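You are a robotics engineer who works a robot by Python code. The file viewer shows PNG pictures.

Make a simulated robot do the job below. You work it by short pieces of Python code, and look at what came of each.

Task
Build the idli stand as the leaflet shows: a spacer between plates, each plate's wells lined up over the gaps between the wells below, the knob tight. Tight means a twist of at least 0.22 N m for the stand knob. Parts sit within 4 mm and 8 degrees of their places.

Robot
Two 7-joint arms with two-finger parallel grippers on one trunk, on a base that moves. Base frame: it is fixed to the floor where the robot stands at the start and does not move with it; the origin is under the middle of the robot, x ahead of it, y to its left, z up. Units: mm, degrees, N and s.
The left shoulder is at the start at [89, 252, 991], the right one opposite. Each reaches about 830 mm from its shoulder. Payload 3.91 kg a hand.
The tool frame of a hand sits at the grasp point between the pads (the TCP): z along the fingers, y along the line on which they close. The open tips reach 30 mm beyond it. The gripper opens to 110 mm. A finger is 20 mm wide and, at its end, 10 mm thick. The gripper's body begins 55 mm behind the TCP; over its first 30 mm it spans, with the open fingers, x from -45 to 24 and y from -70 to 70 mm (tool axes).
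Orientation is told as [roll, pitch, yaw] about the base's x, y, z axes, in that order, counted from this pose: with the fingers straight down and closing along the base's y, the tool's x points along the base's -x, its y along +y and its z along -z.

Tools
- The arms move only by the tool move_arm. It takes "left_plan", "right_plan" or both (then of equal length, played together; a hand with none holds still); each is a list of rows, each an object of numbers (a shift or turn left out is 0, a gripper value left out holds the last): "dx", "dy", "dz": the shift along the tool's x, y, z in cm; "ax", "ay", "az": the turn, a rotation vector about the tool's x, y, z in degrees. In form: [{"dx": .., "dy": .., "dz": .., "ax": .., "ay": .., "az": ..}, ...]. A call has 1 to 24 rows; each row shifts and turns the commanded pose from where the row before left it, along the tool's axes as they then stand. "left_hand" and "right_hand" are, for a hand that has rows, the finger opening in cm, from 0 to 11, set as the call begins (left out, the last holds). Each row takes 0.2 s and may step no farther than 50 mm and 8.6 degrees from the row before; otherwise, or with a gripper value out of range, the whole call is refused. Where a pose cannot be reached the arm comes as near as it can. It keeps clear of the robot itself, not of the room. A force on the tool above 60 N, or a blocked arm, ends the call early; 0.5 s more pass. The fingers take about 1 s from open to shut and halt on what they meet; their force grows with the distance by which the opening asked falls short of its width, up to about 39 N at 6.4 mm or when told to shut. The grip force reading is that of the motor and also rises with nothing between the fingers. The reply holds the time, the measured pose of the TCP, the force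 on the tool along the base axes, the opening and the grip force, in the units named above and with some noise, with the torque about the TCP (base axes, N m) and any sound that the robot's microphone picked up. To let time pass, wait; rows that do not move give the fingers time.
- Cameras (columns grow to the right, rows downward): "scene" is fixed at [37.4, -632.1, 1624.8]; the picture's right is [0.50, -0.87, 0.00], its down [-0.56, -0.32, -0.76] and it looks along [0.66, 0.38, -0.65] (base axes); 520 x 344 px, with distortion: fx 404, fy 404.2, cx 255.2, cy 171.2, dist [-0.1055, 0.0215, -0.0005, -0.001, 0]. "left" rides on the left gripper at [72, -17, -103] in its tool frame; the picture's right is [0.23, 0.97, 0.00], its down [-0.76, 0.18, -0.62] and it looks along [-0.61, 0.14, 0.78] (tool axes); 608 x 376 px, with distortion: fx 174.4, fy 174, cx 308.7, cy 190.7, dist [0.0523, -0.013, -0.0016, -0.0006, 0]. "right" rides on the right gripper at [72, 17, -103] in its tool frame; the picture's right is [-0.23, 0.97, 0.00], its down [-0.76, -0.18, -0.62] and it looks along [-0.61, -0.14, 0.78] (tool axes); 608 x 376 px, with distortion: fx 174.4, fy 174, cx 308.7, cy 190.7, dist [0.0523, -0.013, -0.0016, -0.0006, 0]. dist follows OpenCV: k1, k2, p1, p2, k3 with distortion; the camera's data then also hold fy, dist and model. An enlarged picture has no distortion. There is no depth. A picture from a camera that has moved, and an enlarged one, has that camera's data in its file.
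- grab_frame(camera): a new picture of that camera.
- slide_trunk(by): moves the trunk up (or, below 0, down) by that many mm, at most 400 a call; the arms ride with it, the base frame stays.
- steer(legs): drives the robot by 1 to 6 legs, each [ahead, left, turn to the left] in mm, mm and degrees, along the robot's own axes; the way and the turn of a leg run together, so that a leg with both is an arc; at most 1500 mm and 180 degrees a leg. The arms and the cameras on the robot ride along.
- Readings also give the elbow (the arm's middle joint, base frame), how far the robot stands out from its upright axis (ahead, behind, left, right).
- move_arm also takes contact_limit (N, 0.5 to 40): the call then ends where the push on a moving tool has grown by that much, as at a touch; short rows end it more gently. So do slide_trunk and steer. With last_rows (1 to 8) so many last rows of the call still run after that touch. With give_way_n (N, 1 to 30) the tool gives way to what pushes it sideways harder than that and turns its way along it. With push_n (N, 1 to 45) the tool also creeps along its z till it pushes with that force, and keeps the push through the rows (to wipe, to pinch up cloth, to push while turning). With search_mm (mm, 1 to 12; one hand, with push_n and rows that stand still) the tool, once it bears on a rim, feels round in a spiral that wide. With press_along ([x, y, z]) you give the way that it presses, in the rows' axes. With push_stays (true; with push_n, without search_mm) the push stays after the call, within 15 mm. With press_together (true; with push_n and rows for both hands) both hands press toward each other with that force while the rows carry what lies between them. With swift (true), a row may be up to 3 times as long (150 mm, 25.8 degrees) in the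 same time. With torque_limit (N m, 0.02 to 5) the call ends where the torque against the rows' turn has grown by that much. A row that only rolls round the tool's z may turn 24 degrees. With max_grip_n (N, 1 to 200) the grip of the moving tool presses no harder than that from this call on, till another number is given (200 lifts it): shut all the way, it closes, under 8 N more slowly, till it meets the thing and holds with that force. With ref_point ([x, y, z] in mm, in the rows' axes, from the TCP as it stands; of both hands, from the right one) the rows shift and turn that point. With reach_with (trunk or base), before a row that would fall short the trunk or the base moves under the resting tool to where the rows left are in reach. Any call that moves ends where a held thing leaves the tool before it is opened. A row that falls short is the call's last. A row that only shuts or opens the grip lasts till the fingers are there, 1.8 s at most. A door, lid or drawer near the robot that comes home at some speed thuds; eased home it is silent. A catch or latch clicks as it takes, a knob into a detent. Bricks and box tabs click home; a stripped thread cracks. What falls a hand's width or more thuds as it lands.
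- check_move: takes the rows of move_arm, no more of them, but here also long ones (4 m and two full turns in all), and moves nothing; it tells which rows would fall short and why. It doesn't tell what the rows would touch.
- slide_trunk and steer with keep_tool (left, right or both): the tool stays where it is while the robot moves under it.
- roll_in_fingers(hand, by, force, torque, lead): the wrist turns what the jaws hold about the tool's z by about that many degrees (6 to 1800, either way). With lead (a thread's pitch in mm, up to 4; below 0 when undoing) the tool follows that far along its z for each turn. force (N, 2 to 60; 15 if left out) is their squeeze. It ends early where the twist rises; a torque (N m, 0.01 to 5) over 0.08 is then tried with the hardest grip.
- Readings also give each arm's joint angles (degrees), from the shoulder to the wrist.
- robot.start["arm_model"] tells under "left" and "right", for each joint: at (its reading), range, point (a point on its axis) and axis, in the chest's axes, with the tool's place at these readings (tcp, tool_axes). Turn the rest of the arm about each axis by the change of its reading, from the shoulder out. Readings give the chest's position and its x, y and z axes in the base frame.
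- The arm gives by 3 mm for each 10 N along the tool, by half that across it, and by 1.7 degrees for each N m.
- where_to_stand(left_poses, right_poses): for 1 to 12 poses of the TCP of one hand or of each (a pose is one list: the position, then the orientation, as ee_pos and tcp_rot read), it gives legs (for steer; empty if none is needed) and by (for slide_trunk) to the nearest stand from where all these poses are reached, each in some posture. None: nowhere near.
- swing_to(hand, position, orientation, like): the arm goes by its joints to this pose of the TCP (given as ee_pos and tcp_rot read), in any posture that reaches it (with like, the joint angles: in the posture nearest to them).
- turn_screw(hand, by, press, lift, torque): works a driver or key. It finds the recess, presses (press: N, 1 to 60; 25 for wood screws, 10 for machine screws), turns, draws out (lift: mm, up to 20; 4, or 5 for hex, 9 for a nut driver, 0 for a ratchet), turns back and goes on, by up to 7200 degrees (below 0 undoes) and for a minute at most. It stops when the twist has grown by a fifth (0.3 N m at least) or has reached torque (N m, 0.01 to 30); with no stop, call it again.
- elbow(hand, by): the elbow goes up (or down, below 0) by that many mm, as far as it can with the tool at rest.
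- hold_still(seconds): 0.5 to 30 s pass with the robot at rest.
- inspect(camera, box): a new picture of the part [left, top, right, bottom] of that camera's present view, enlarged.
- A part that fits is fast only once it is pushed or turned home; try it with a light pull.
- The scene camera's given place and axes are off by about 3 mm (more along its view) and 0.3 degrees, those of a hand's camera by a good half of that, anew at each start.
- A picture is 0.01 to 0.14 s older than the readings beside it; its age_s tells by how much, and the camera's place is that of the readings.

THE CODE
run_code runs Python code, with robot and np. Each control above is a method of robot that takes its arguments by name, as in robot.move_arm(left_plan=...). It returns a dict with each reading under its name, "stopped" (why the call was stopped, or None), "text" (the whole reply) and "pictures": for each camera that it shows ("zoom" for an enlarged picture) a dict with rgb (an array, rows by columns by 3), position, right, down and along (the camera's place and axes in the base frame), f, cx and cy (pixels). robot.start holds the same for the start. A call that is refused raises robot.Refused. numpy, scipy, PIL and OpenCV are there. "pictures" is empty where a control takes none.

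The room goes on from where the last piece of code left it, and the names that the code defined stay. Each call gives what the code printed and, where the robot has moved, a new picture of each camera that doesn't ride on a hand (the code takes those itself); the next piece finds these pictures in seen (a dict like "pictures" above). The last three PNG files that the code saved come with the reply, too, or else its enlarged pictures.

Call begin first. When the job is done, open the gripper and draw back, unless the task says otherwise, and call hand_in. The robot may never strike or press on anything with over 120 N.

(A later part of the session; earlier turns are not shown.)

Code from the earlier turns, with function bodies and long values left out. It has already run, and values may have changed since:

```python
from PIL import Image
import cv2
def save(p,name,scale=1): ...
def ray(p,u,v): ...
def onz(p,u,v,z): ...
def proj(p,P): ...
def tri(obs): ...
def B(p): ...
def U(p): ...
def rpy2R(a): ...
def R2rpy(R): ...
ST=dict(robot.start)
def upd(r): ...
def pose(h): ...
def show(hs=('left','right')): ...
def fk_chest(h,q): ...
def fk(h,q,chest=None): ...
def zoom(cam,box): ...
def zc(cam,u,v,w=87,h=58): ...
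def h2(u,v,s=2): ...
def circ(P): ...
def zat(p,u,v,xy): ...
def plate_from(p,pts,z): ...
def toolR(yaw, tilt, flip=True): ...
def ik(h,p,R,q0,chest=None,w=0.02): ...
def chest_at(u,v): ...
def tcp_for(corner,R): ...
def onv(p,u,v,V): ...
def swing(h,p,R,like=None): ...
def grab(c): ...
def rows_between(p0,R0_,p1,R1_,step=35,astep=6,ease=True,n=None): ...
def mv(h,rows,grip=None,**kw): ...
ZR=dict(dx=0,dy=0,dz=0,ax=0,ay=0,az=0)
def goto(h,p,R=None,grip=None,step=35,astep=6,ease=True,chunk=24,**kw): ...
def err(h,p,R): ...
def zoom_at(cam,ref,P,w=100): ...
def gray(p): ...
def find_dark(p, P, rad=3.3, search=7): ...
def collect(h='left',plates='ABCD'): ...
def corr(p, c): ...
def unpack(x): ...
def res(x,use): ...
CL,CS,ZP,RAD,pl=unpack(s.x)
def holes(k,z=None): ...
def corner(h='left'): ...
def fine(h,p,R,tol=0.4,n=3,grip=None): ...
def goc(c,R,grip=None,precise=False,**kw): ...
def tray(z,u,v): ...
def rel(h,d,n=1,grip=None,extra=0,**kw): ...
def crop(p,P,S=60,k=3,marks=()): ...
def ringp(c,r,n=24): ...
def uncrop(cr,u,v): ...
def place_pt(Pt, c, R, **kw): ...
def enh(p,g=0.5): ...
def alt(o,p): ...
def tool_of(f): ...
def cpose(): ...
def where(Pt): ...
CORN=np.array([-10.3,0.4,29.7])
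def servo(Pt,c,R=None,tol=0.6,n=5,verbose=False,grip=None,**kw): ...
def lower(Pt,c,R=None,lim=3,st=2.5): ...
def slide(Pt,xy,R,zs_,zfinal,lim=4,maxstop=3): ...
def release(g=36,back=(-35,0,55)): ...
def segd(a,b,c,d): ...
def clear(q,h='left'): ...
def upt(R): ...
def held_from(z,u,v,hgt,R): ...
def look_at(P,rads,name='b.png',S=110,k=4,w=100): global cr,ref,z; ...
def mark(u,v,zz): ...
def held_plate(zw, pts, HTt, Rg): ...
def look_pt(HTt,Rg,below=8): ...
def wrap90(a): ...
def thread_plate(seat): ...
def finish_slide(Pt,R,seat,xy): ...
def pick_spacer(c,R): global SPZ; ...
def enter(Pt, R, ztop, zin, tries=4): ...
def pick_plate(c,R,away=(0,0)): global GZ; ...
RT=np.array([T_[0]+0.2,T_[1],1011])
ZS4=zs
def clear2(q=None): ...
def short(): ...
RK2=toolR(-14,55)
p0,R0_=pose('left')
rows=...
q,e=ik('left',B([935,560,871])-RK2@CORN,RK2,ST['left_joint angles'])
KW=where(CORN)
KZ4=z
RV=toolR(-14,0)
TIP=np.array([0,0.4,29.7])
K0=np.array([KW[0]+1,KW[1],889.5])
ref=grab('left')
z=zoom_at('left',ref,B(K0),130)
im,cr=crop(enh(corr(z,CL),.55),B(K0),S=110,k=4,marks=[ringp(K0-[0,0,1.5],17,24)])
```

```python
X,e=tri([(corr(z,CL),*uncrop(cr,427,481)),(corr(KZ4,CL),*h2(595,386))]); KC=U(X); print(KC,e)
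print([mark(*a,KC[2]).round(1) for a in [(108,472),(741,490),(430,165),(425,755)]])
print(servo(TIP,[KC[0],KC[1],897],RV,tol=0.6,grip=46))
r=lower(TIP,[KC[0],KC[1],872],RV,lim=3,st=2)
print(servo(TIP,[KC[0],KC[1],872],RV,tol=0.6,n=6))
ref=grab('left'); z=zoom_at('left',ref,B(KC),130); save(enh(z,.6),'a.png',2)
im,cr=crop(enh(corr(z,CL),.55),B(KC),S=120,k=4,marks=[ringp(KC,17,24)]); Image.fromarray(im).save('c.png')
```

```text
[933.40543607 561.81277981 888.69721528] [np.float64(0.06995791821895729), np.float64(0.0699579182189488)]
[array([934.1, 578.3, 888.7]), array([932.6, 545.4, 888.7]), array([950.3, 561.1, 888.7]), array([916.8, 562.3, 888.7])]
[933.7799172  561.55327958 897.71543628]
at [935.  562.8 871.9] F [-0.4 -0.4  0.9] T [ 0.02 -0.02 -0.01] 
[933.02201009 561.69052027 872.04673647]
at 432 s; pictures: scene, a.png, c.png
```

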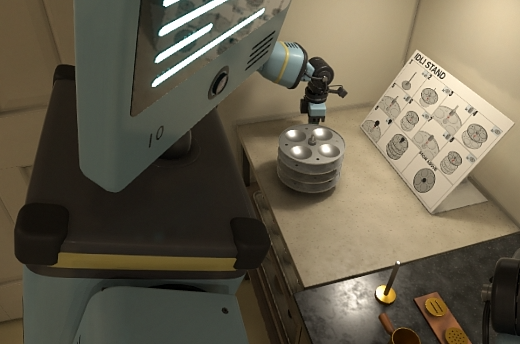

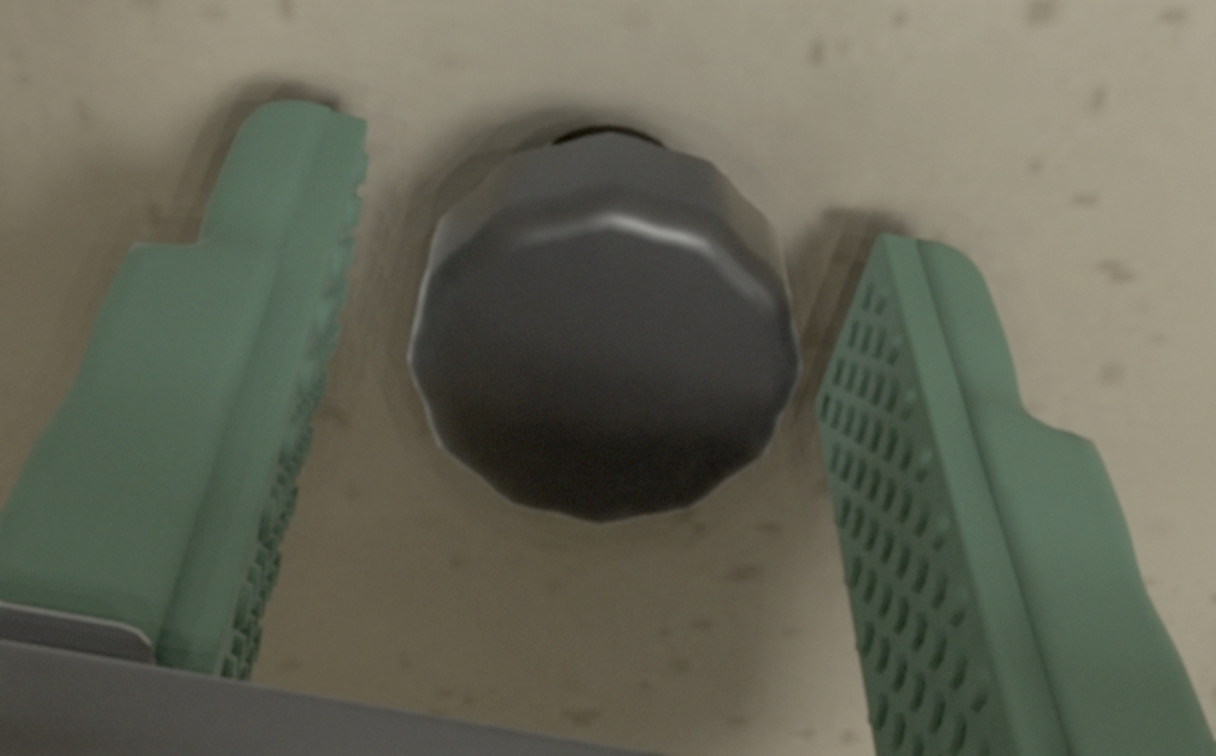

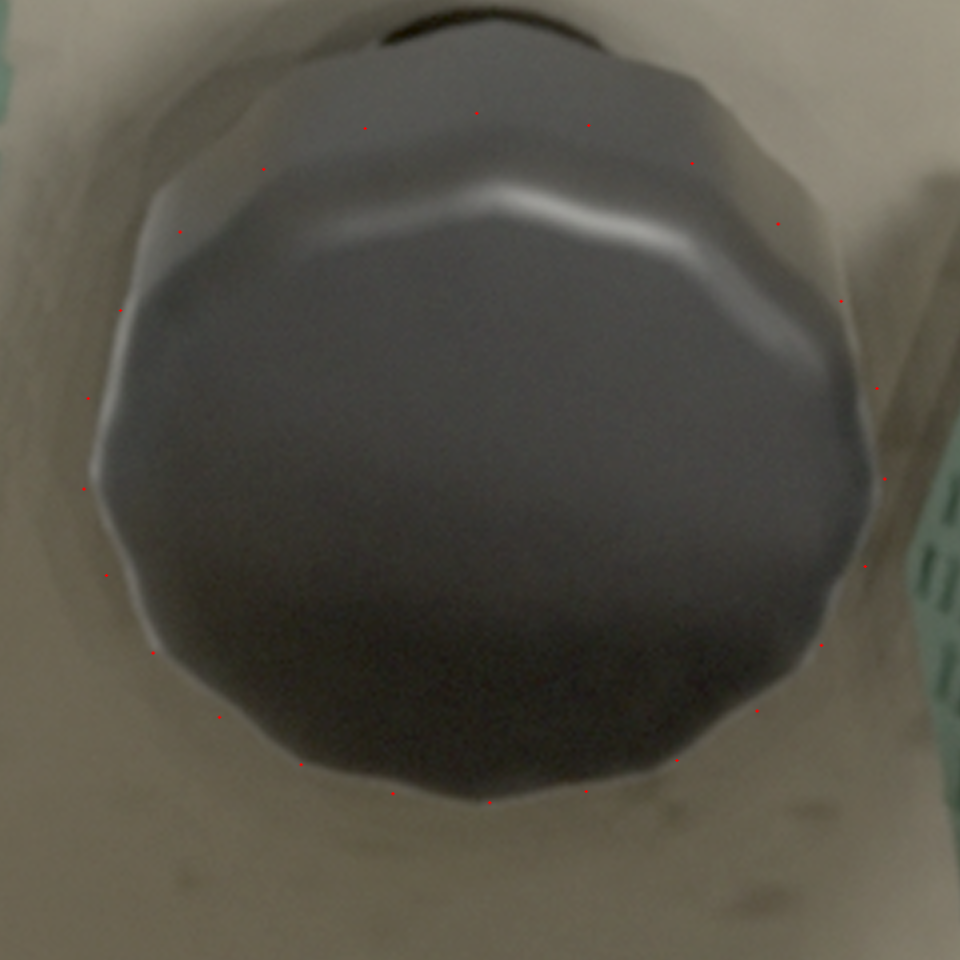

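```python
mv('left',[ZR]*3,grip=0); show(['left']); KGZ=where(TIP)[2]; print(KGZ)
rel('left',[0,0,30],n=4); upd(robot.hold_still(seconds=0.5))
ref=grab('left'); z=zoom_at('left',ref,B(where(TIP)+[0,0,KC[2]-KGZ]),130); ZK=z
im,cr=crop(enh(corr(z,CL),.55),B(where(TIP)+[0,0,KC[2]-KGZ]),S=125,k=4,marks=[ringp(where(TIP)+[0,0,KC[2]-KGZ],16.7,24)]); Image.fromarray(im).save('a.png'); CRK=cr
place_pt(TIP,[933,555,1060],RV,step=25); show(['left']); print(clear2(),short())
RV=toolR(0,0)
place_pt(TIP,[835,378,1060],RV,step=25); show(['left']); print(clear2(),short())
place_pt(TIP,[825,378,1036],RV,step=15); show(['left']); print(clear2(),short(),ST['text'].split('left joints allow')[1].split('\n')[0])
look_at(RT,(3,),name='b.png',S=110,k=4)
zs=zc('scene',310,132,87,58); save(zs,'c.png',2)
```

```text
left uvz [932.3 562.6 902. ] z [ 0.002 -0.    -1.   ] x [ 0.97  -0.244  0.002] elb [ 641.  530. 1190.] q [ 112.   57. -116.   59.  -76.   70.  -15.] open 32.0 gf 38.5 F [ 0.4 -0.3 -0.7] T [ 0.01  0.01 -0.03]
871.954291218028
left uvz [ 932.5  558.3 1088.3] z [ 0.002 -0.    -1.   ] x [ 0.97  -0.244  0.002] elb [ 624.  536. 1263.] q [ 134.   58. -115.   62.  -77.   92.  -13.] open 32.0 gf 39.4 F [ 0.4 -0.9 -0.4] T [0.   0.03 0.01]
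{'upper': 322, 'fore': 295, 'elb': [624.0, 535.0, 1262.0], 'left': 618} []
left uvz [ 836.9  375.5 1090. ] z [-0.007  0.002 -1.   ] x [ 1.     0.007 -0.007] elb [ 588.  553. 1274.] q [ 145.   65. -117.  109.  -75.   90.   41.] open 32.0 gf 39.3 F [ 0.9 -0.5  0.3] T [-0.01  0.02 -0.01]
{'upper': 345, 'fore': 288, 'elb': [586.0, 554.0, 1274.0], 'left': 628} []
left uvz [ 825.6  380.8 1067.5] z [ 0.005 -0.003 -1.   ] x [1.    0.003 0.005] elb [ 574.  564. 1261.] q [ 143.   68. -118.  112.  -78.   88.   42.] open 32.0 gf 39.0 F [-0.4 -0.4  0. ] T [ 0.01 -0.03  0.01]
{'upper': 345, 'fore': 267, 'elb': [574.0, 563.0, 1260.0], 'left': 637} []  a turn about the tool's z of: [210.0, -130.0]
at 442 s; pictures: scene, a.png, b.png, c.png
```

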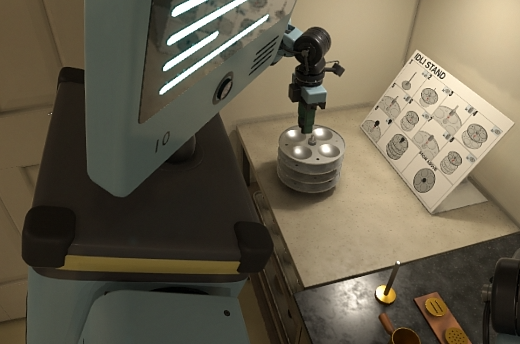

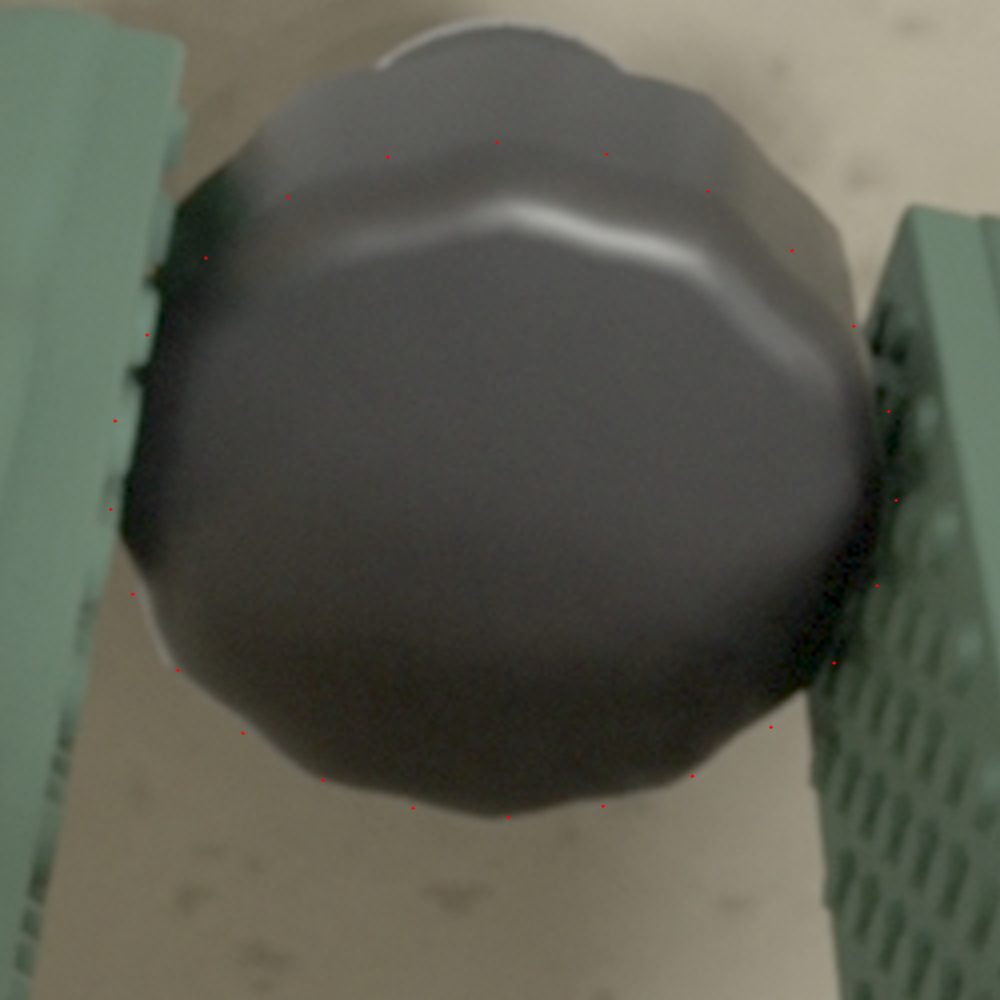

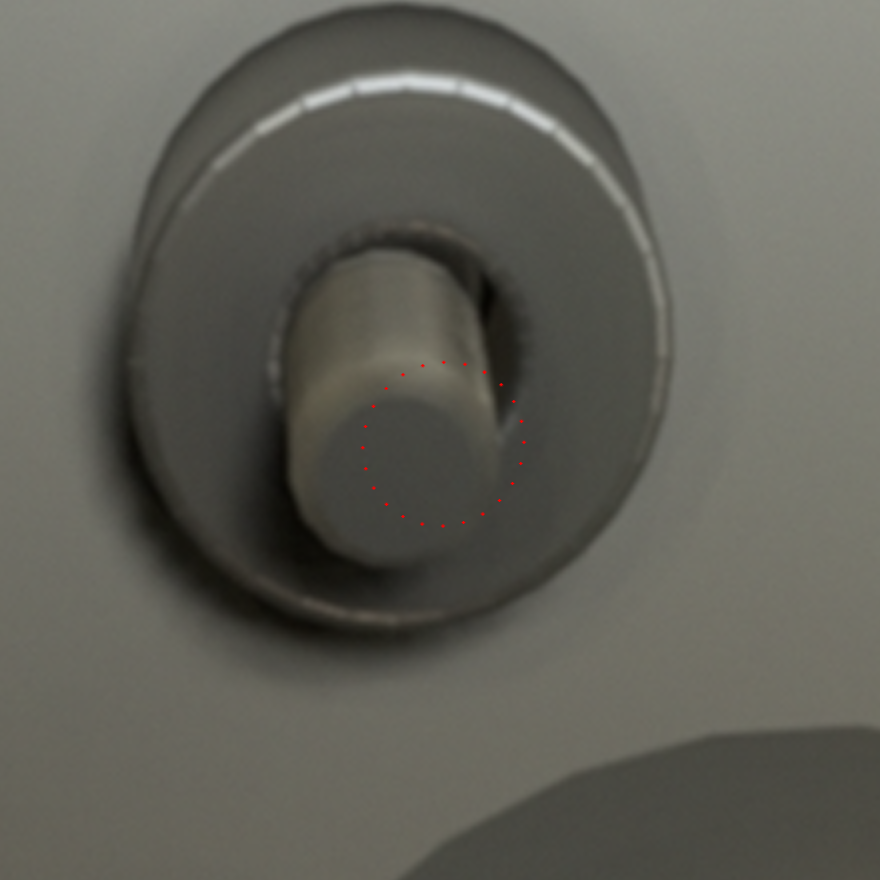

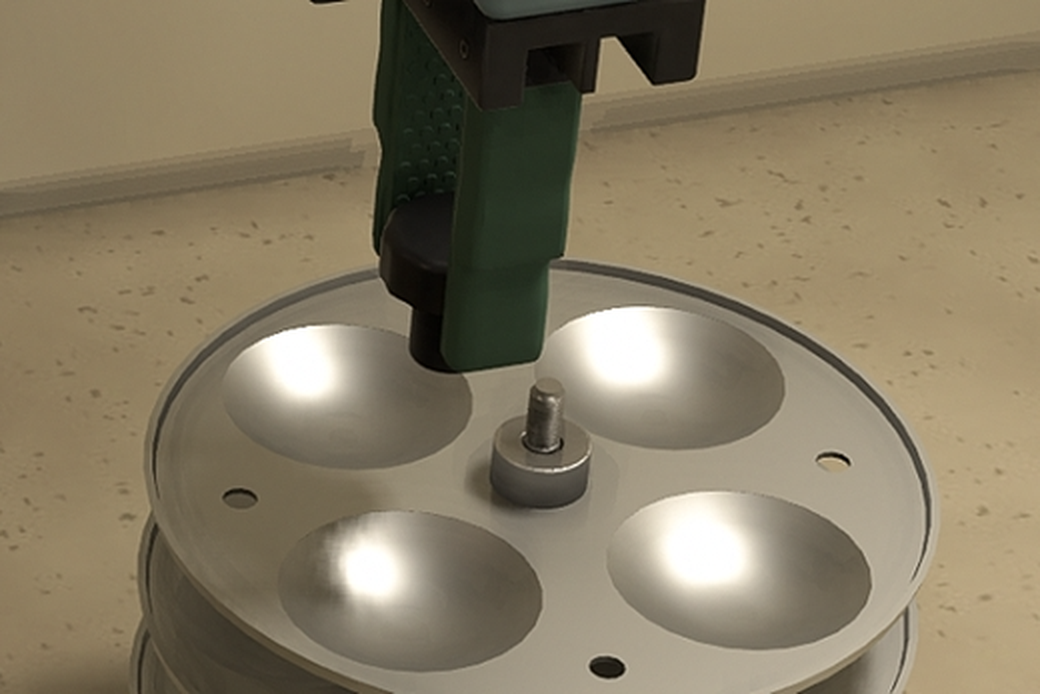

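```python
X,e=tri([(corr(z,CL),*uncrop(cr,397,481)),(corr(zs,CS),*h2(547,386))]); print(U(X),e, mark(397,481,1011),mark(397,481,1010))
RT=mark(397,481,1010.6)
KB=TIP+np.array([0,0,KGZ-856.0])
print(servo(KB,[RT[0],RT[1],1015],RV,tol=0.5,n=8,verbose=True))
r=lower(KB,[RT[0],RT[1],1003],RV,lim=3,st=0.7)
zs=zc('scene',311,134,87,58); save(enh(zs,.7),'c.png',2)
ref=grab('left'); z=zoom_at('left',ref,B(RT),110); save(enh(z,.6),'a.png',2)
```

```text
[ 849.45549017  377.49743147 1011.65376516] [np.float64(1.1238394367638078), np.float64(1.1238394367639906)] [ 848.26579933  377.98941995 1011.        ] [ 847.96083977  377.8634717  1010.        ]
 e [22.33 -3.15 -5.88]
 e [-1.44  1.08 -0.2 ]
 e [ 0.74  0.02 -0.18]
 e [-0.08  0.16  0.23]
[ 848.22304118  377.77675205 1014.76534378]
at [ 848.   376.5 1010.8] F [-0.1  0.1 -0.1] T [ 0.01 -0.04  0.01] STOP
at 447 s; pictures: scene, c.png, a.png
```

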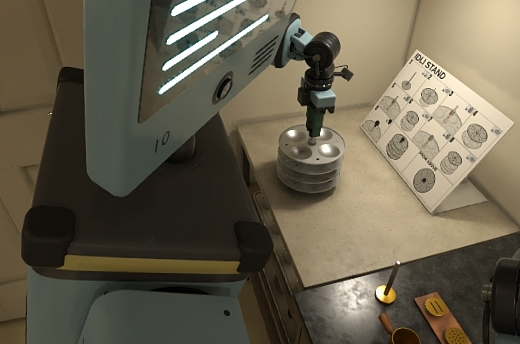

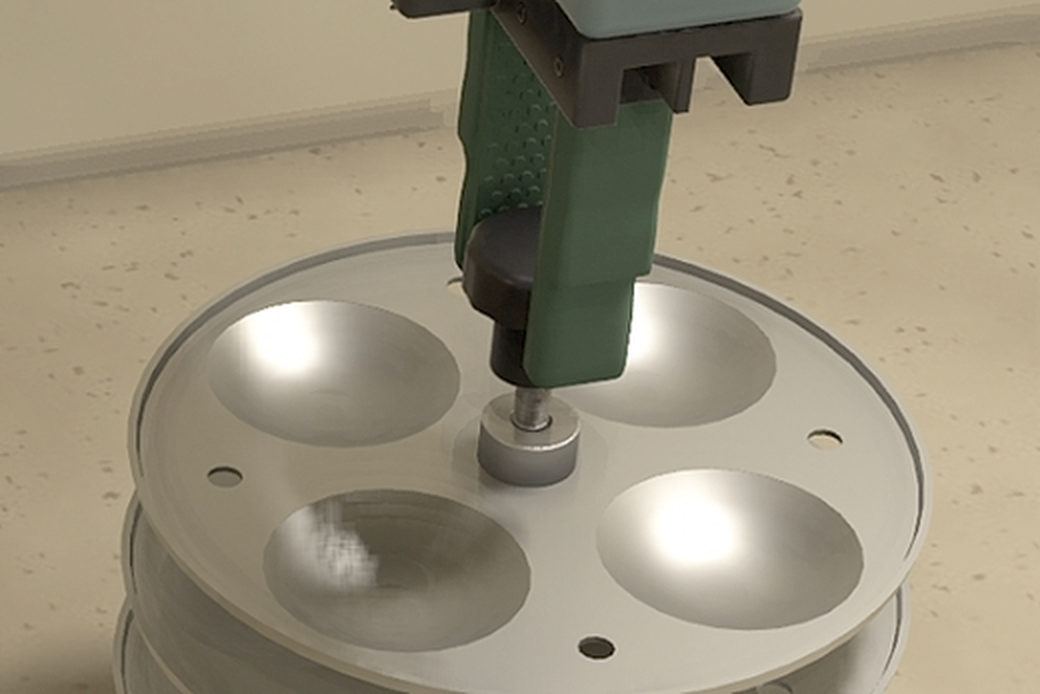

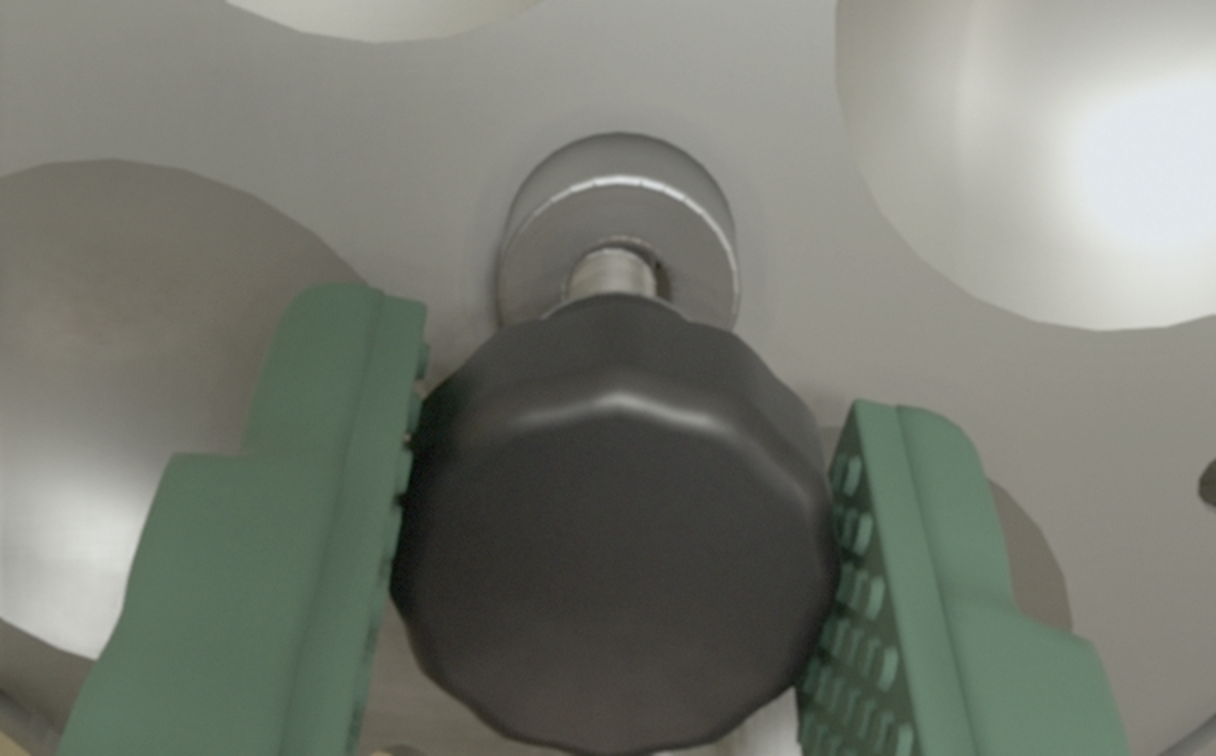

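```python
r=mv('left',[ZR]*3,push_n=7,search_mm=2.5); print(r['text']); print(where(KB))
zs=zc('scene',311,134,87,58); save(enh(zs,.7),'c.png',2)
ref=grab('left'); z=zoom_at('left',ref,B(RT),110); save(enh(z,.6),'a.png',2)
```

```text
time_s: 450.5
left_ee_pos: [867.8, -333.4, 1044.3]
left_tcp_rot: [-0.1, -0.2, 135.0]
left_ft_force: [-0.2, -0.1, -0.2]
left_mean force: [0.0, 0.49, 5.03]
left_wrist_torque: [0.01, -0.06, -0.02]
left_opening: 32.0
left_grasp_force: 38.8
left_joint angles: [139.8, 63.9, -118.8, 107.6, -78.8, 84.3, 40.0]
left_elbow: [810.9, -31.7, 1261.0]
right_ee_pos: [428.6, -825.9, 1171.2]
right_tcp_rot: [-0.5, 40.2, 144.4]
right_ft_force: [-0.4, 0.4, -0.4]
right_mean force: [0.0, -0.02, -0.03]
right_wrist_torque: [-0.04, 0.01, 0.04]
right_opening: 110.3
right_grasp_force: 0.2
right_joint angles: [84.4, 55.3, -31.3, 123.7, -113.7, 99.6, 40.1]
right_elbow: [90.0, -803.2, 1123.4]
left joints allow a turn about the tool's z of: [210.0, -130.0]
the left tool went since the first touch: [2.0, -0.6, -10.4]
trunk travel left (down, up): [-449.0, 66.0]
robot x, y, heading: [285.5, -268.2, -45.0]
stands out: [557.0, 280.0, 615.0, 597.0]
chest position: [306.7, -288.7, 1198.5]
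chest axes: [[0.6607, -0.6612, -0.3554], [0.7073, 0.7069, -0.0001], [0.2513, -0.2513, 0.9347]]
stops so far: 1
stopped in row 3 (left hand): it sank and bears again, or is held from two sides; the commanded pose is now the measured one
[851.02333865 376.63922464 999.04272263]
at 451 s; pictures: scene, c.png, a.png
```

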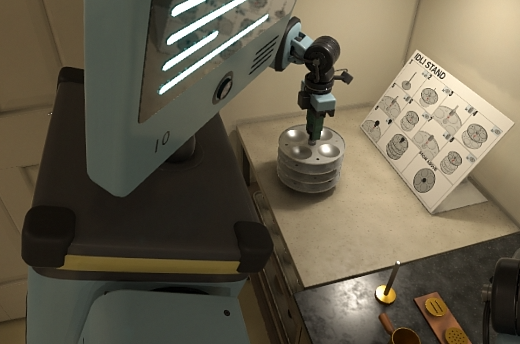

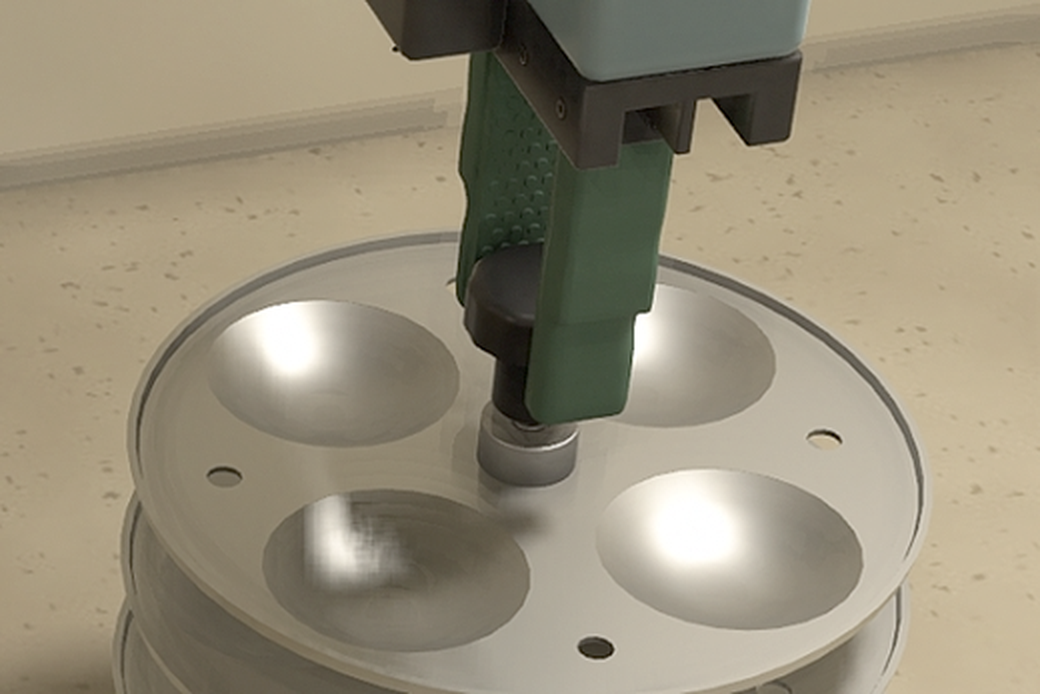

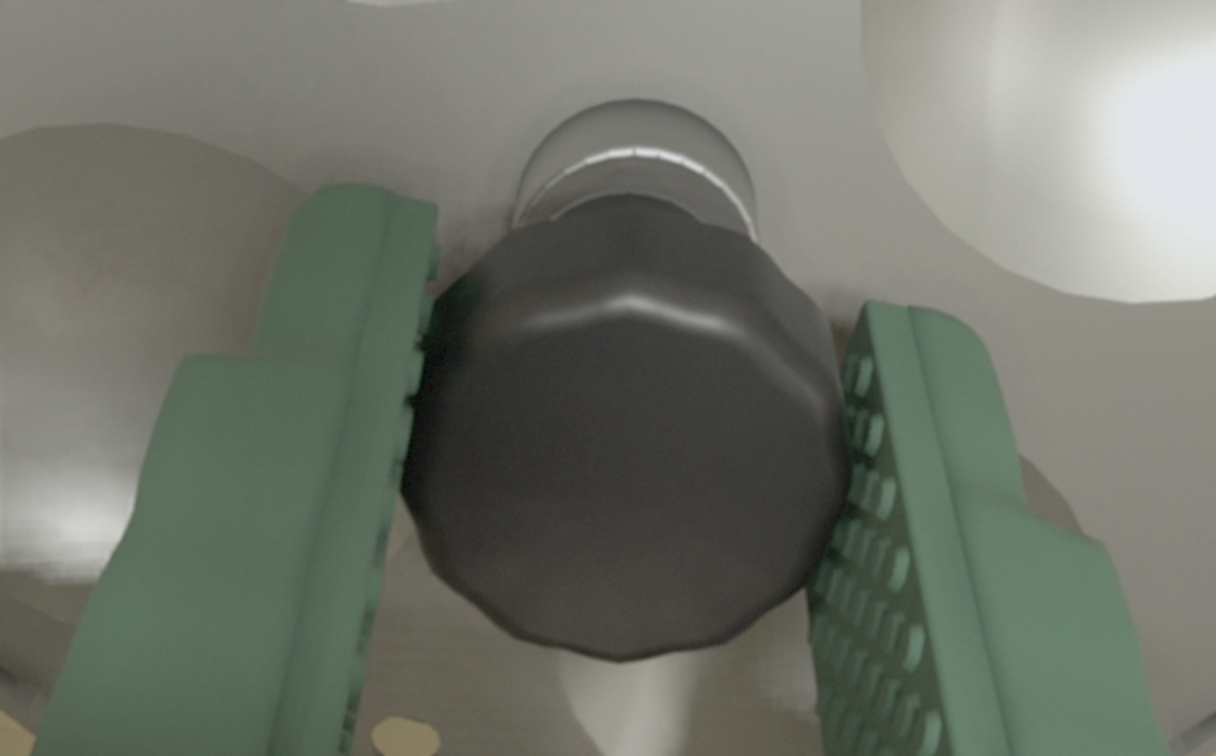

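```python
def brief(r):
    print('\n'.join(l for l in r['text'].split('\n') if not l.startswith(('right','chest','trunk','robot','stands','left_elbow','left_joint'))))
r=mv('left',[dict(az=10.)]*18,push_n=4,torque_limit=0.12); brief(r); print(where(KB))
zs=zc('scene',310,155,110,73); save(enh(zs,.8),'c.png',2)
```

```text
time_s: 454.6
left_ee_pos: [866.9, -332.2, 1044.6]
left_tcp_rot: [0.1, 0.2, -45.1]
left_ft_force: [-0.5, 2.2, 4.5]
left_wrist_torque: [0.04, 0.03, 0.05]
left_opening: 32.0
left_grasp_force: 38.8
left joints allow a turn about the tool's z of: [30.0, -310.0]
stops so far: 1
[848.19589487 377.89163207 998.77235098]
at 455 s; pictures: scene, c.png
```

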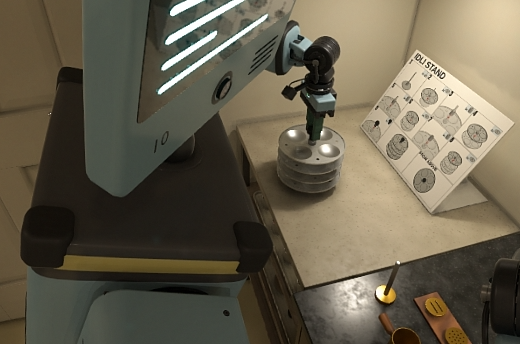

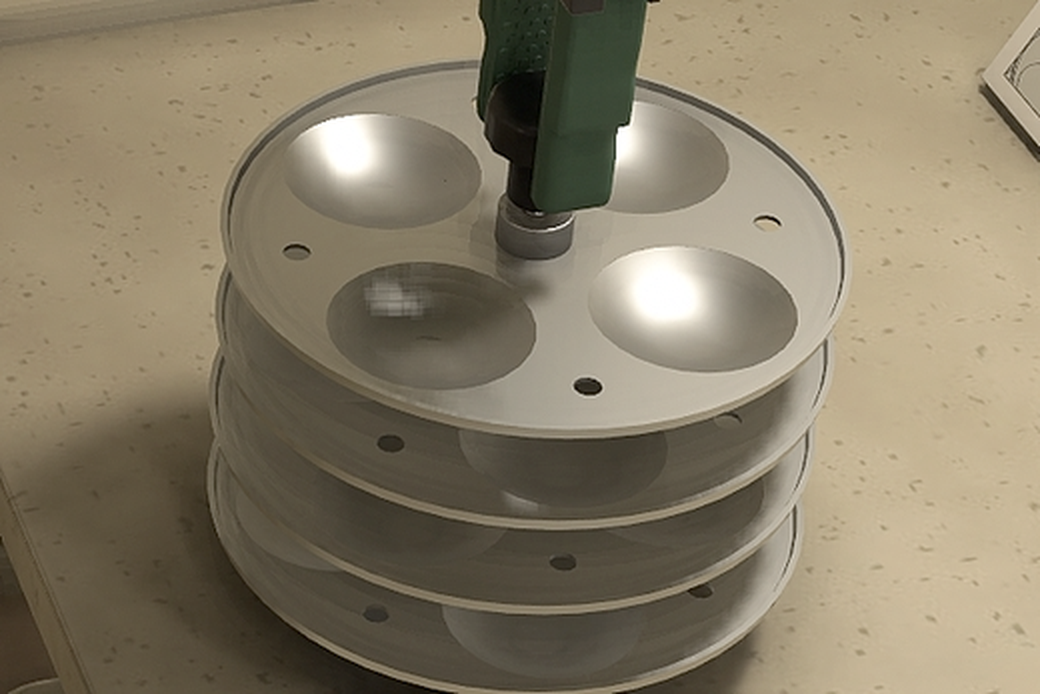

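```python
def stroke(back=240,fwd=240,push=4,tl=0.12,rate=10.):
    mv('left',[ZR]*3,grip=44)
    n=int(np.ceil(back/20)); r=mv('left',[dict(az=-back/n)]*n)
    if r['stopped']: print('back stop',r['stopped'])
    mv('left',[ZR]*3,grip=0); o=ST['left_opening']; y0=ST['left_tcp_rot'][2]
    n=int(np.ceil(fwd/rate)); r=mv('left',[dict(az=fwd/n)]*n,push_n=push,torque_limit=tl)
    print('open',o,'turned',round((y0-ST['left_tcp_rot'][2])%360,1),'KB',where(KB).round(1),'F',U(ST['left_ft_force']).round(1),'T',ST['left_wrist_torque'],r['stopped'],short())
    return r
ims=[]
for i in range(2):
    r=stroke(); zz=zc('scene',312,139,87,58); ims.append(cv2.resize(enh(zz,.7)['rgb'][70:250,170:350],None,fx=3,fy=3,interpolation=cv2.INTER_CUBIC))
    if r['stopped']: break
Image.fromarray(np.hstack(ims)).save('a.png')
zs=zc('scene',310,155,110,73); save(enh(zs,.8),'c.png',2)
```

```text
open 31.9 turned 239.9 KB [849.  378.5 995.7] F [-1.8  0.2  4.6] T [-0.03, 0.02, 0.02] None []
open 31.6 turned 240.2 KB [849.5 378.6 990.8] F [0.9 3.2 4.1] T [0.05, 0.0, 0.04] None []
at 476 s; pictures: scene, a.png, c.png
```

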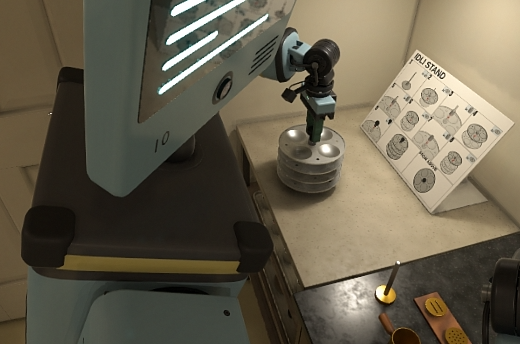

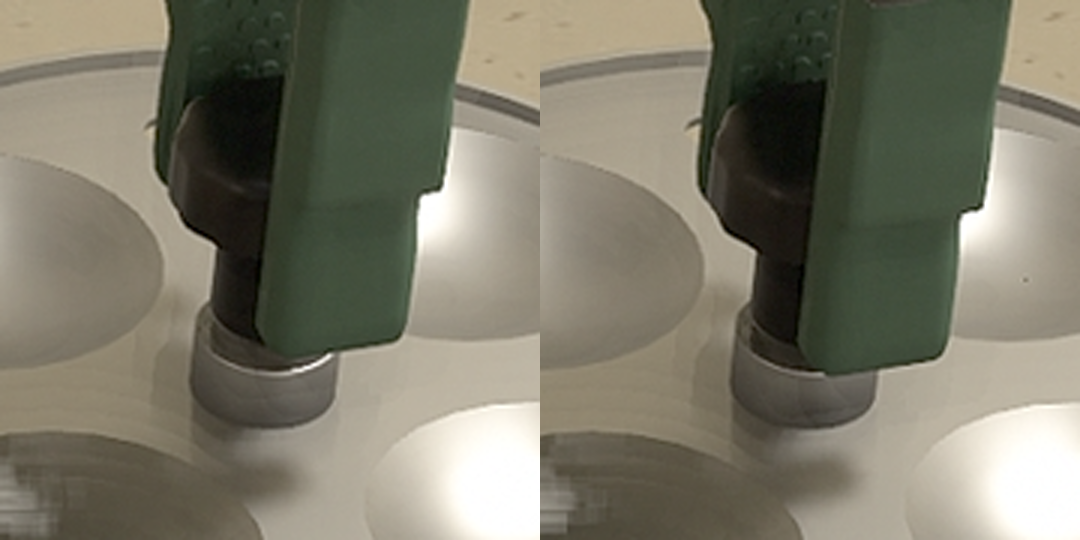

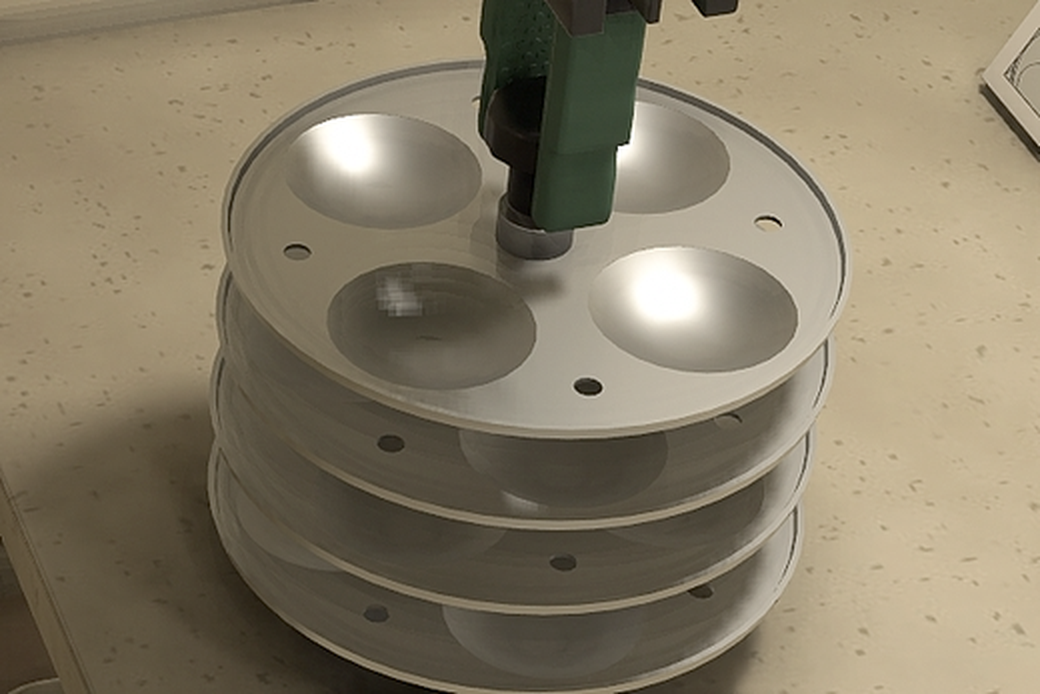

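```python
def stroke(back=240,fwd=240,push=4,tl=0.1,rate=10.,zk=998):
    mv('left',[ZR]*3,grip=44)
    rel('left',[0,0,zk-where(KB)[2]])
    n=int(np.ceil(back/20)); r=mv('left',[dict(az=-back/n)]*n)
    if r['stopped']: print('back stop',r['stopped'])
    w=where(KB)
    if np.linalg.norm(w[:2]-KX)>1.3: servo(KB,[*KX,zk],None,tol=1.0,n=3)
    mv('left',[ZR]*3,grip=0); o=ST['left_opening']; y0=ST['left_tcp_rot'][2]; F0=U(ST['left_ft_force']).round(1)
    n=int(np.ceil(fwd/rate)); r=mv('left',[dict(az=fwd/n)]*n,push_n=push,torque_limit=tl)
    print('open',o,'F0',F0,'turned',round((y0-ST['left_tcp_rot'][2])%360,1),'KB',where(KB).round(1),'F',U(ST['left_ft_force']).round(1),'T',ST['left_wrist_torque'],r['stopped'],short())
    return r
KX=np.array([849.7,377.7])
ims=[]
for i in range(3):
    r=stroke(); zz=zc('scene',312,139,87,58); ims.append(cv2.resize(enh(zz,.7)['rgb'][70:250,190:330],None,fx=3,fy=3,interpolation=cv2.INTER_CUBIC))
    if r['stopped']: break
Image.fromarray(np.hstack(ims)).save('a.png')
zs=zc('scene',310,155,110,73); save(enh(zs,.8),'c.png',2)
```

```text
open 32.1 F0 [-0.4  0.9  0. ] turned 240.0 KB [849.4 379.3 999.1] F [0.7 3.  3.8] T [0.04, 0.05, 0.06] None []
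open 31.8 F0 [-1.8  1.2 -0.5] turned 240.1 KB [850.1 379.  993.8] F [2.9 2.2 4.2] T [-0.14, -0.07, 0.05] None []
open 31.6 F0 [0.6 1.1 0.2] turned 231.6 KB [849.7 378.2 995.2] F [1.  0.7 0. ] T [-0.04, 0.03, -0.1] stopped in row 24 (left hand): the torque grew by the amount asked; the commanded pose is now the measured one []
at 510 s; pictures: scene, a.png, c.png
```

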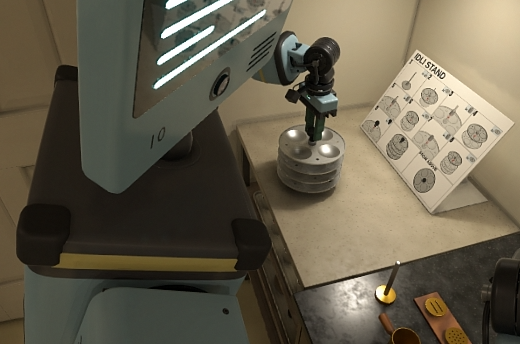

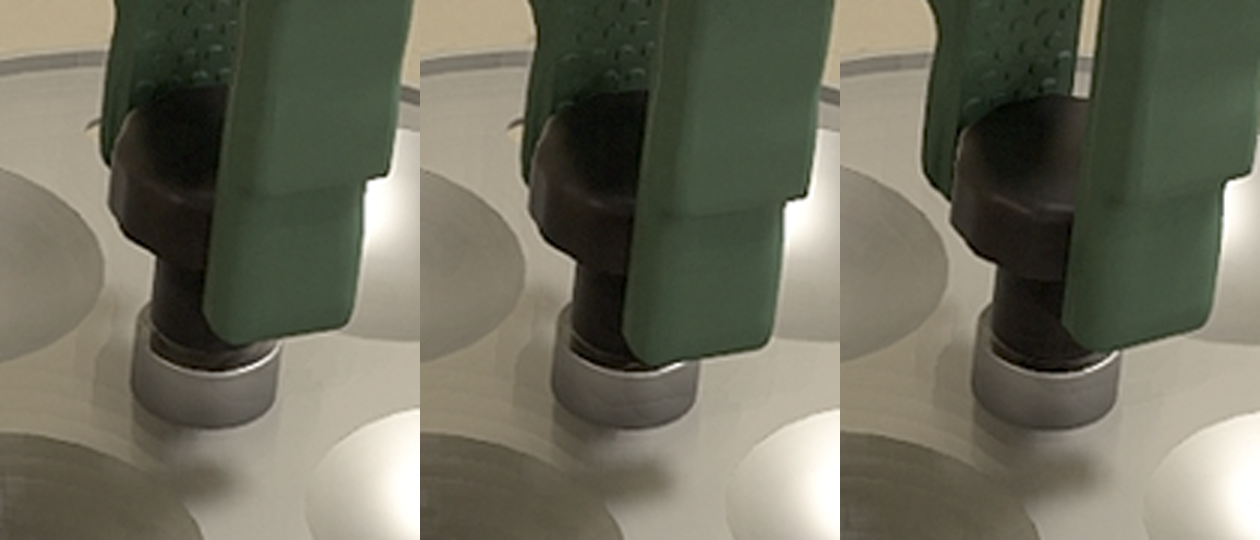

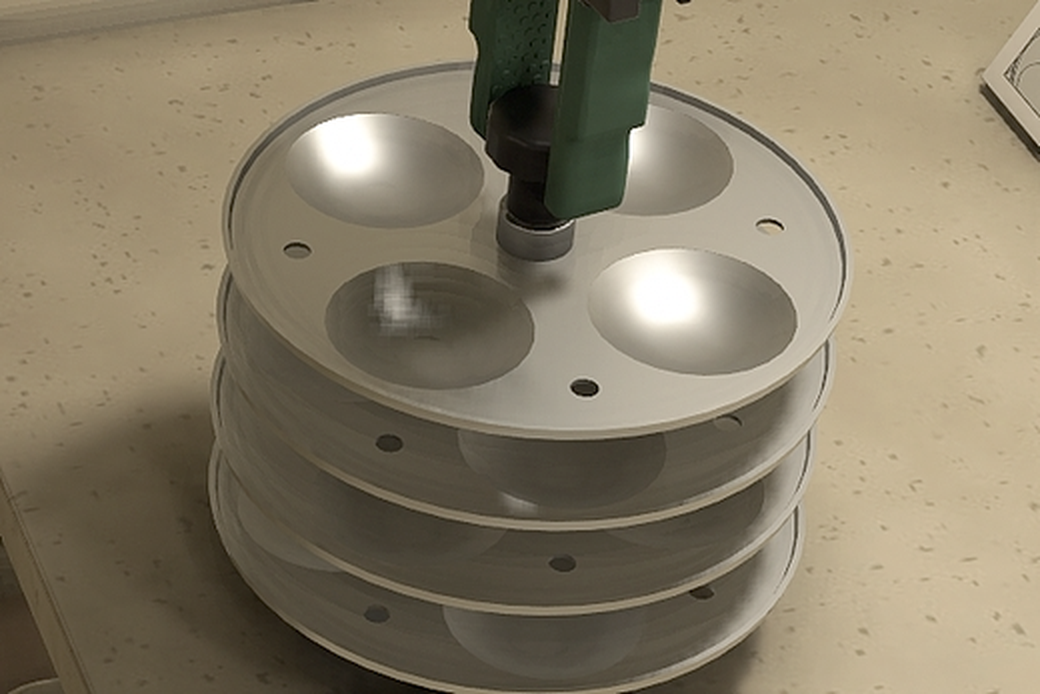

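```python
mv('left',[ZR]*3,grip=44); r=mv('left',[dict(az=-20.)]*6)
w=where(KB); print(w)
if np.linalg.norm(w[:2]-KX)>1.0: print(servo(KB,[*KX,996],None,tol=0.8,n=4))
Ts=[]
for i in range(4): Ts.append(upd(robot.hold_still(seconds=0.5))['left_wrist_torque'][2])
print('zero',Ts)
mv('left',[ZR]*3,grip=0); show(['left'])
r=mv('left',[ZR]*6,push_n=18,push_stays=True); brief(r); y0=ST['left_tcp_rot'][2]
r=mv('left',[dict(az=1.2)]*24,push_n=18,torque_limit=0.32); brief(r); print('turned',(y0-ST['left_tcp_rot'][2])%360)
zs=zc('scene',310,155,110,73); save(enh(zs,.8),'c.png',2)
```

```text
[849.56629047 377.74749724 995.91645458]
zero [-0.01, -0.01, -0.02, -0.04]
left uvz [ 848.7  378.  1040.6] z [ 0.004 -0.005 -1.   ] x [ 0.629 -0.777  0.007] elb [ 604.  552. 1145.] q [ 89.  63. -57. 108. -95. 106. -10.] open 31.9 gf 39.1 F [-2.3 -1.1 -1.2] T [ 0.01 -0.07  0.02]
time_s: 517.5
left_ee_pos: [867.3, -332.6, 1040.5]
left_tcp_rot: [-0.2, 0.4, 83.9]
left_ft_force: [-1.4, 0.1, 17.7]
left_mean force: [-2.03, 0.68, 15.95]
left_still pressing with: 18
left_wrist_torque: [0.1, 0.05, -0.01]
left_opening: 31.9
left_grasp_force: 39.3
left joints allow a turn about the tool's z of: [160.0, -180.0]
stops so far: 1
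time_s: 522.5
left_ee_pos: [867.4, -332.7, 1040.4]
left_tcp_rot: [-0.1, 0.5, 55.7]
left_ft_force: [-3.1, 1.1, 19.1]
left_wrist_torque: [-0.02, 0.08, 0.12]
left_opening: 31.9
left_grasp_force: 38.6
left joints allow a turn about the tool's z of: [130.0, -210.0]
stops so far: 1
turned 28.200000000000003
at 523 s; pictures: scene, c.png
```

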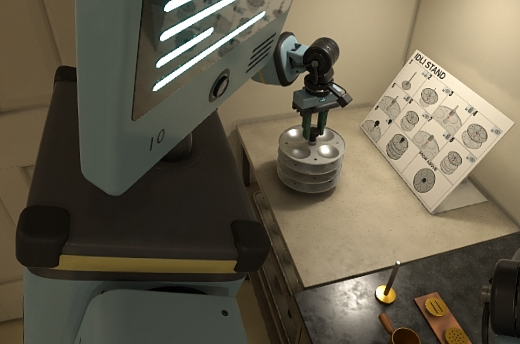

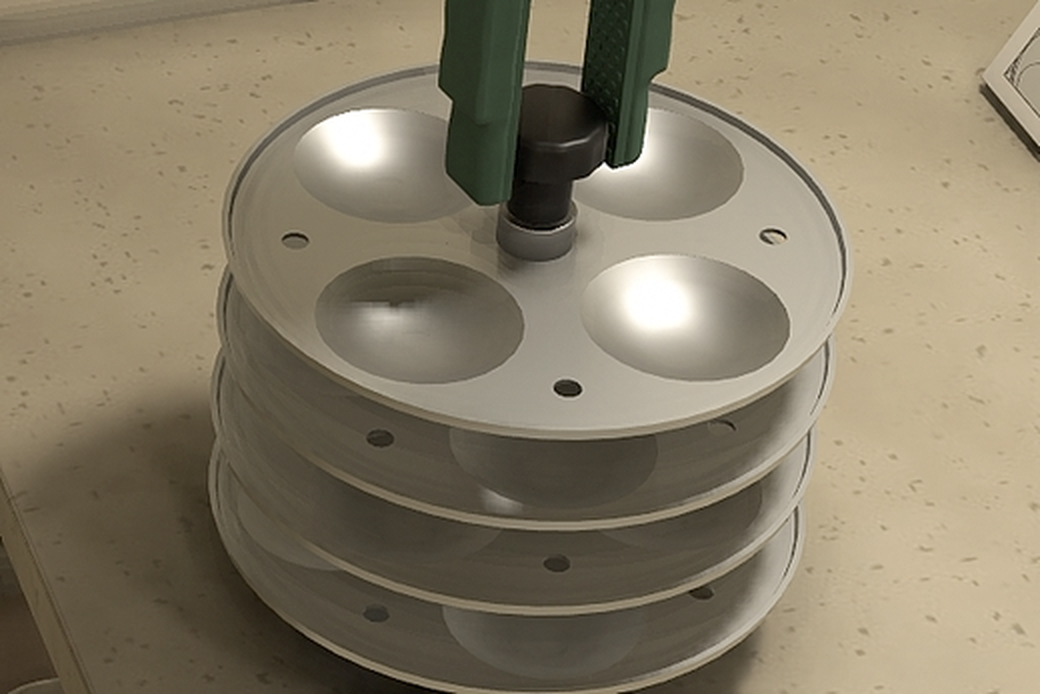

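```python
ZF={1:888.5,2:920.5,3:952.5,4:984.5}; AXS=np.array([851.5,378.45])
def hole_ang(zs,k,u,v):
    P=U(onz(corr(zs,CS),*h2(u,v),ZF[k]))[:2]-AXS; return round(wrap90(np.degrees(np.arctan2(P[1],P[0]))),1),round(np.linalg.norm(P),1)
print('before',[hole_ang(ZS4,*a) for a in [(4,297,252),(4,767,222),(4,588,386),(3,391,443),(2,563,562),(1,376,613)]])
print('now   ',[hole_ang(zs,*a) for a in [(4,295,240),(4,773,236),(4,567,388),(3,380,438),(2,556,563),(1,376,613)]])
for i in range(3):
    r=upd(robot.hold_still(seconds=0.5)); print(r['left_wrist_torque'],r['left_ft_force'])
zs2=zc('scene',310,155,110,73); save(enh(zs2,.8),'c.png',2)
```

```text
before [(np.float64(-8.9), np.float64(68.4)), (np.float64(-8.9), np.float64(68.5)), (np.float64(-9.1), np.float64(68.7)), (np.float64(36.4), np.float64(68.9)), (np.float64(-9.2), np.float64(68.3)), (np.float64(36.6), np.float64(68.8))]
now    [(np.float64(-13.7), np.float64(68.2)), (np.float64(-14.6), np.float64(68.7)), (np.float64(-13.9), np.float64(69.2)), (np.float64(33.4), np.float64(69.0)), (np.float64(-10.9), np.float64(68.5)), (np.float64(36.6), np.float64(68.8))]
[-0.01, 0.07, 0.06] [-1.2, 0.8, 19.7]
[0.01, 0.09, 0.07] [-1.4, 0.8, 19.2]
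[0.05, 0.09, 0.04] [-1.1, 0.8, 19.1]
at 524 s; pictures: scene, c.png
```

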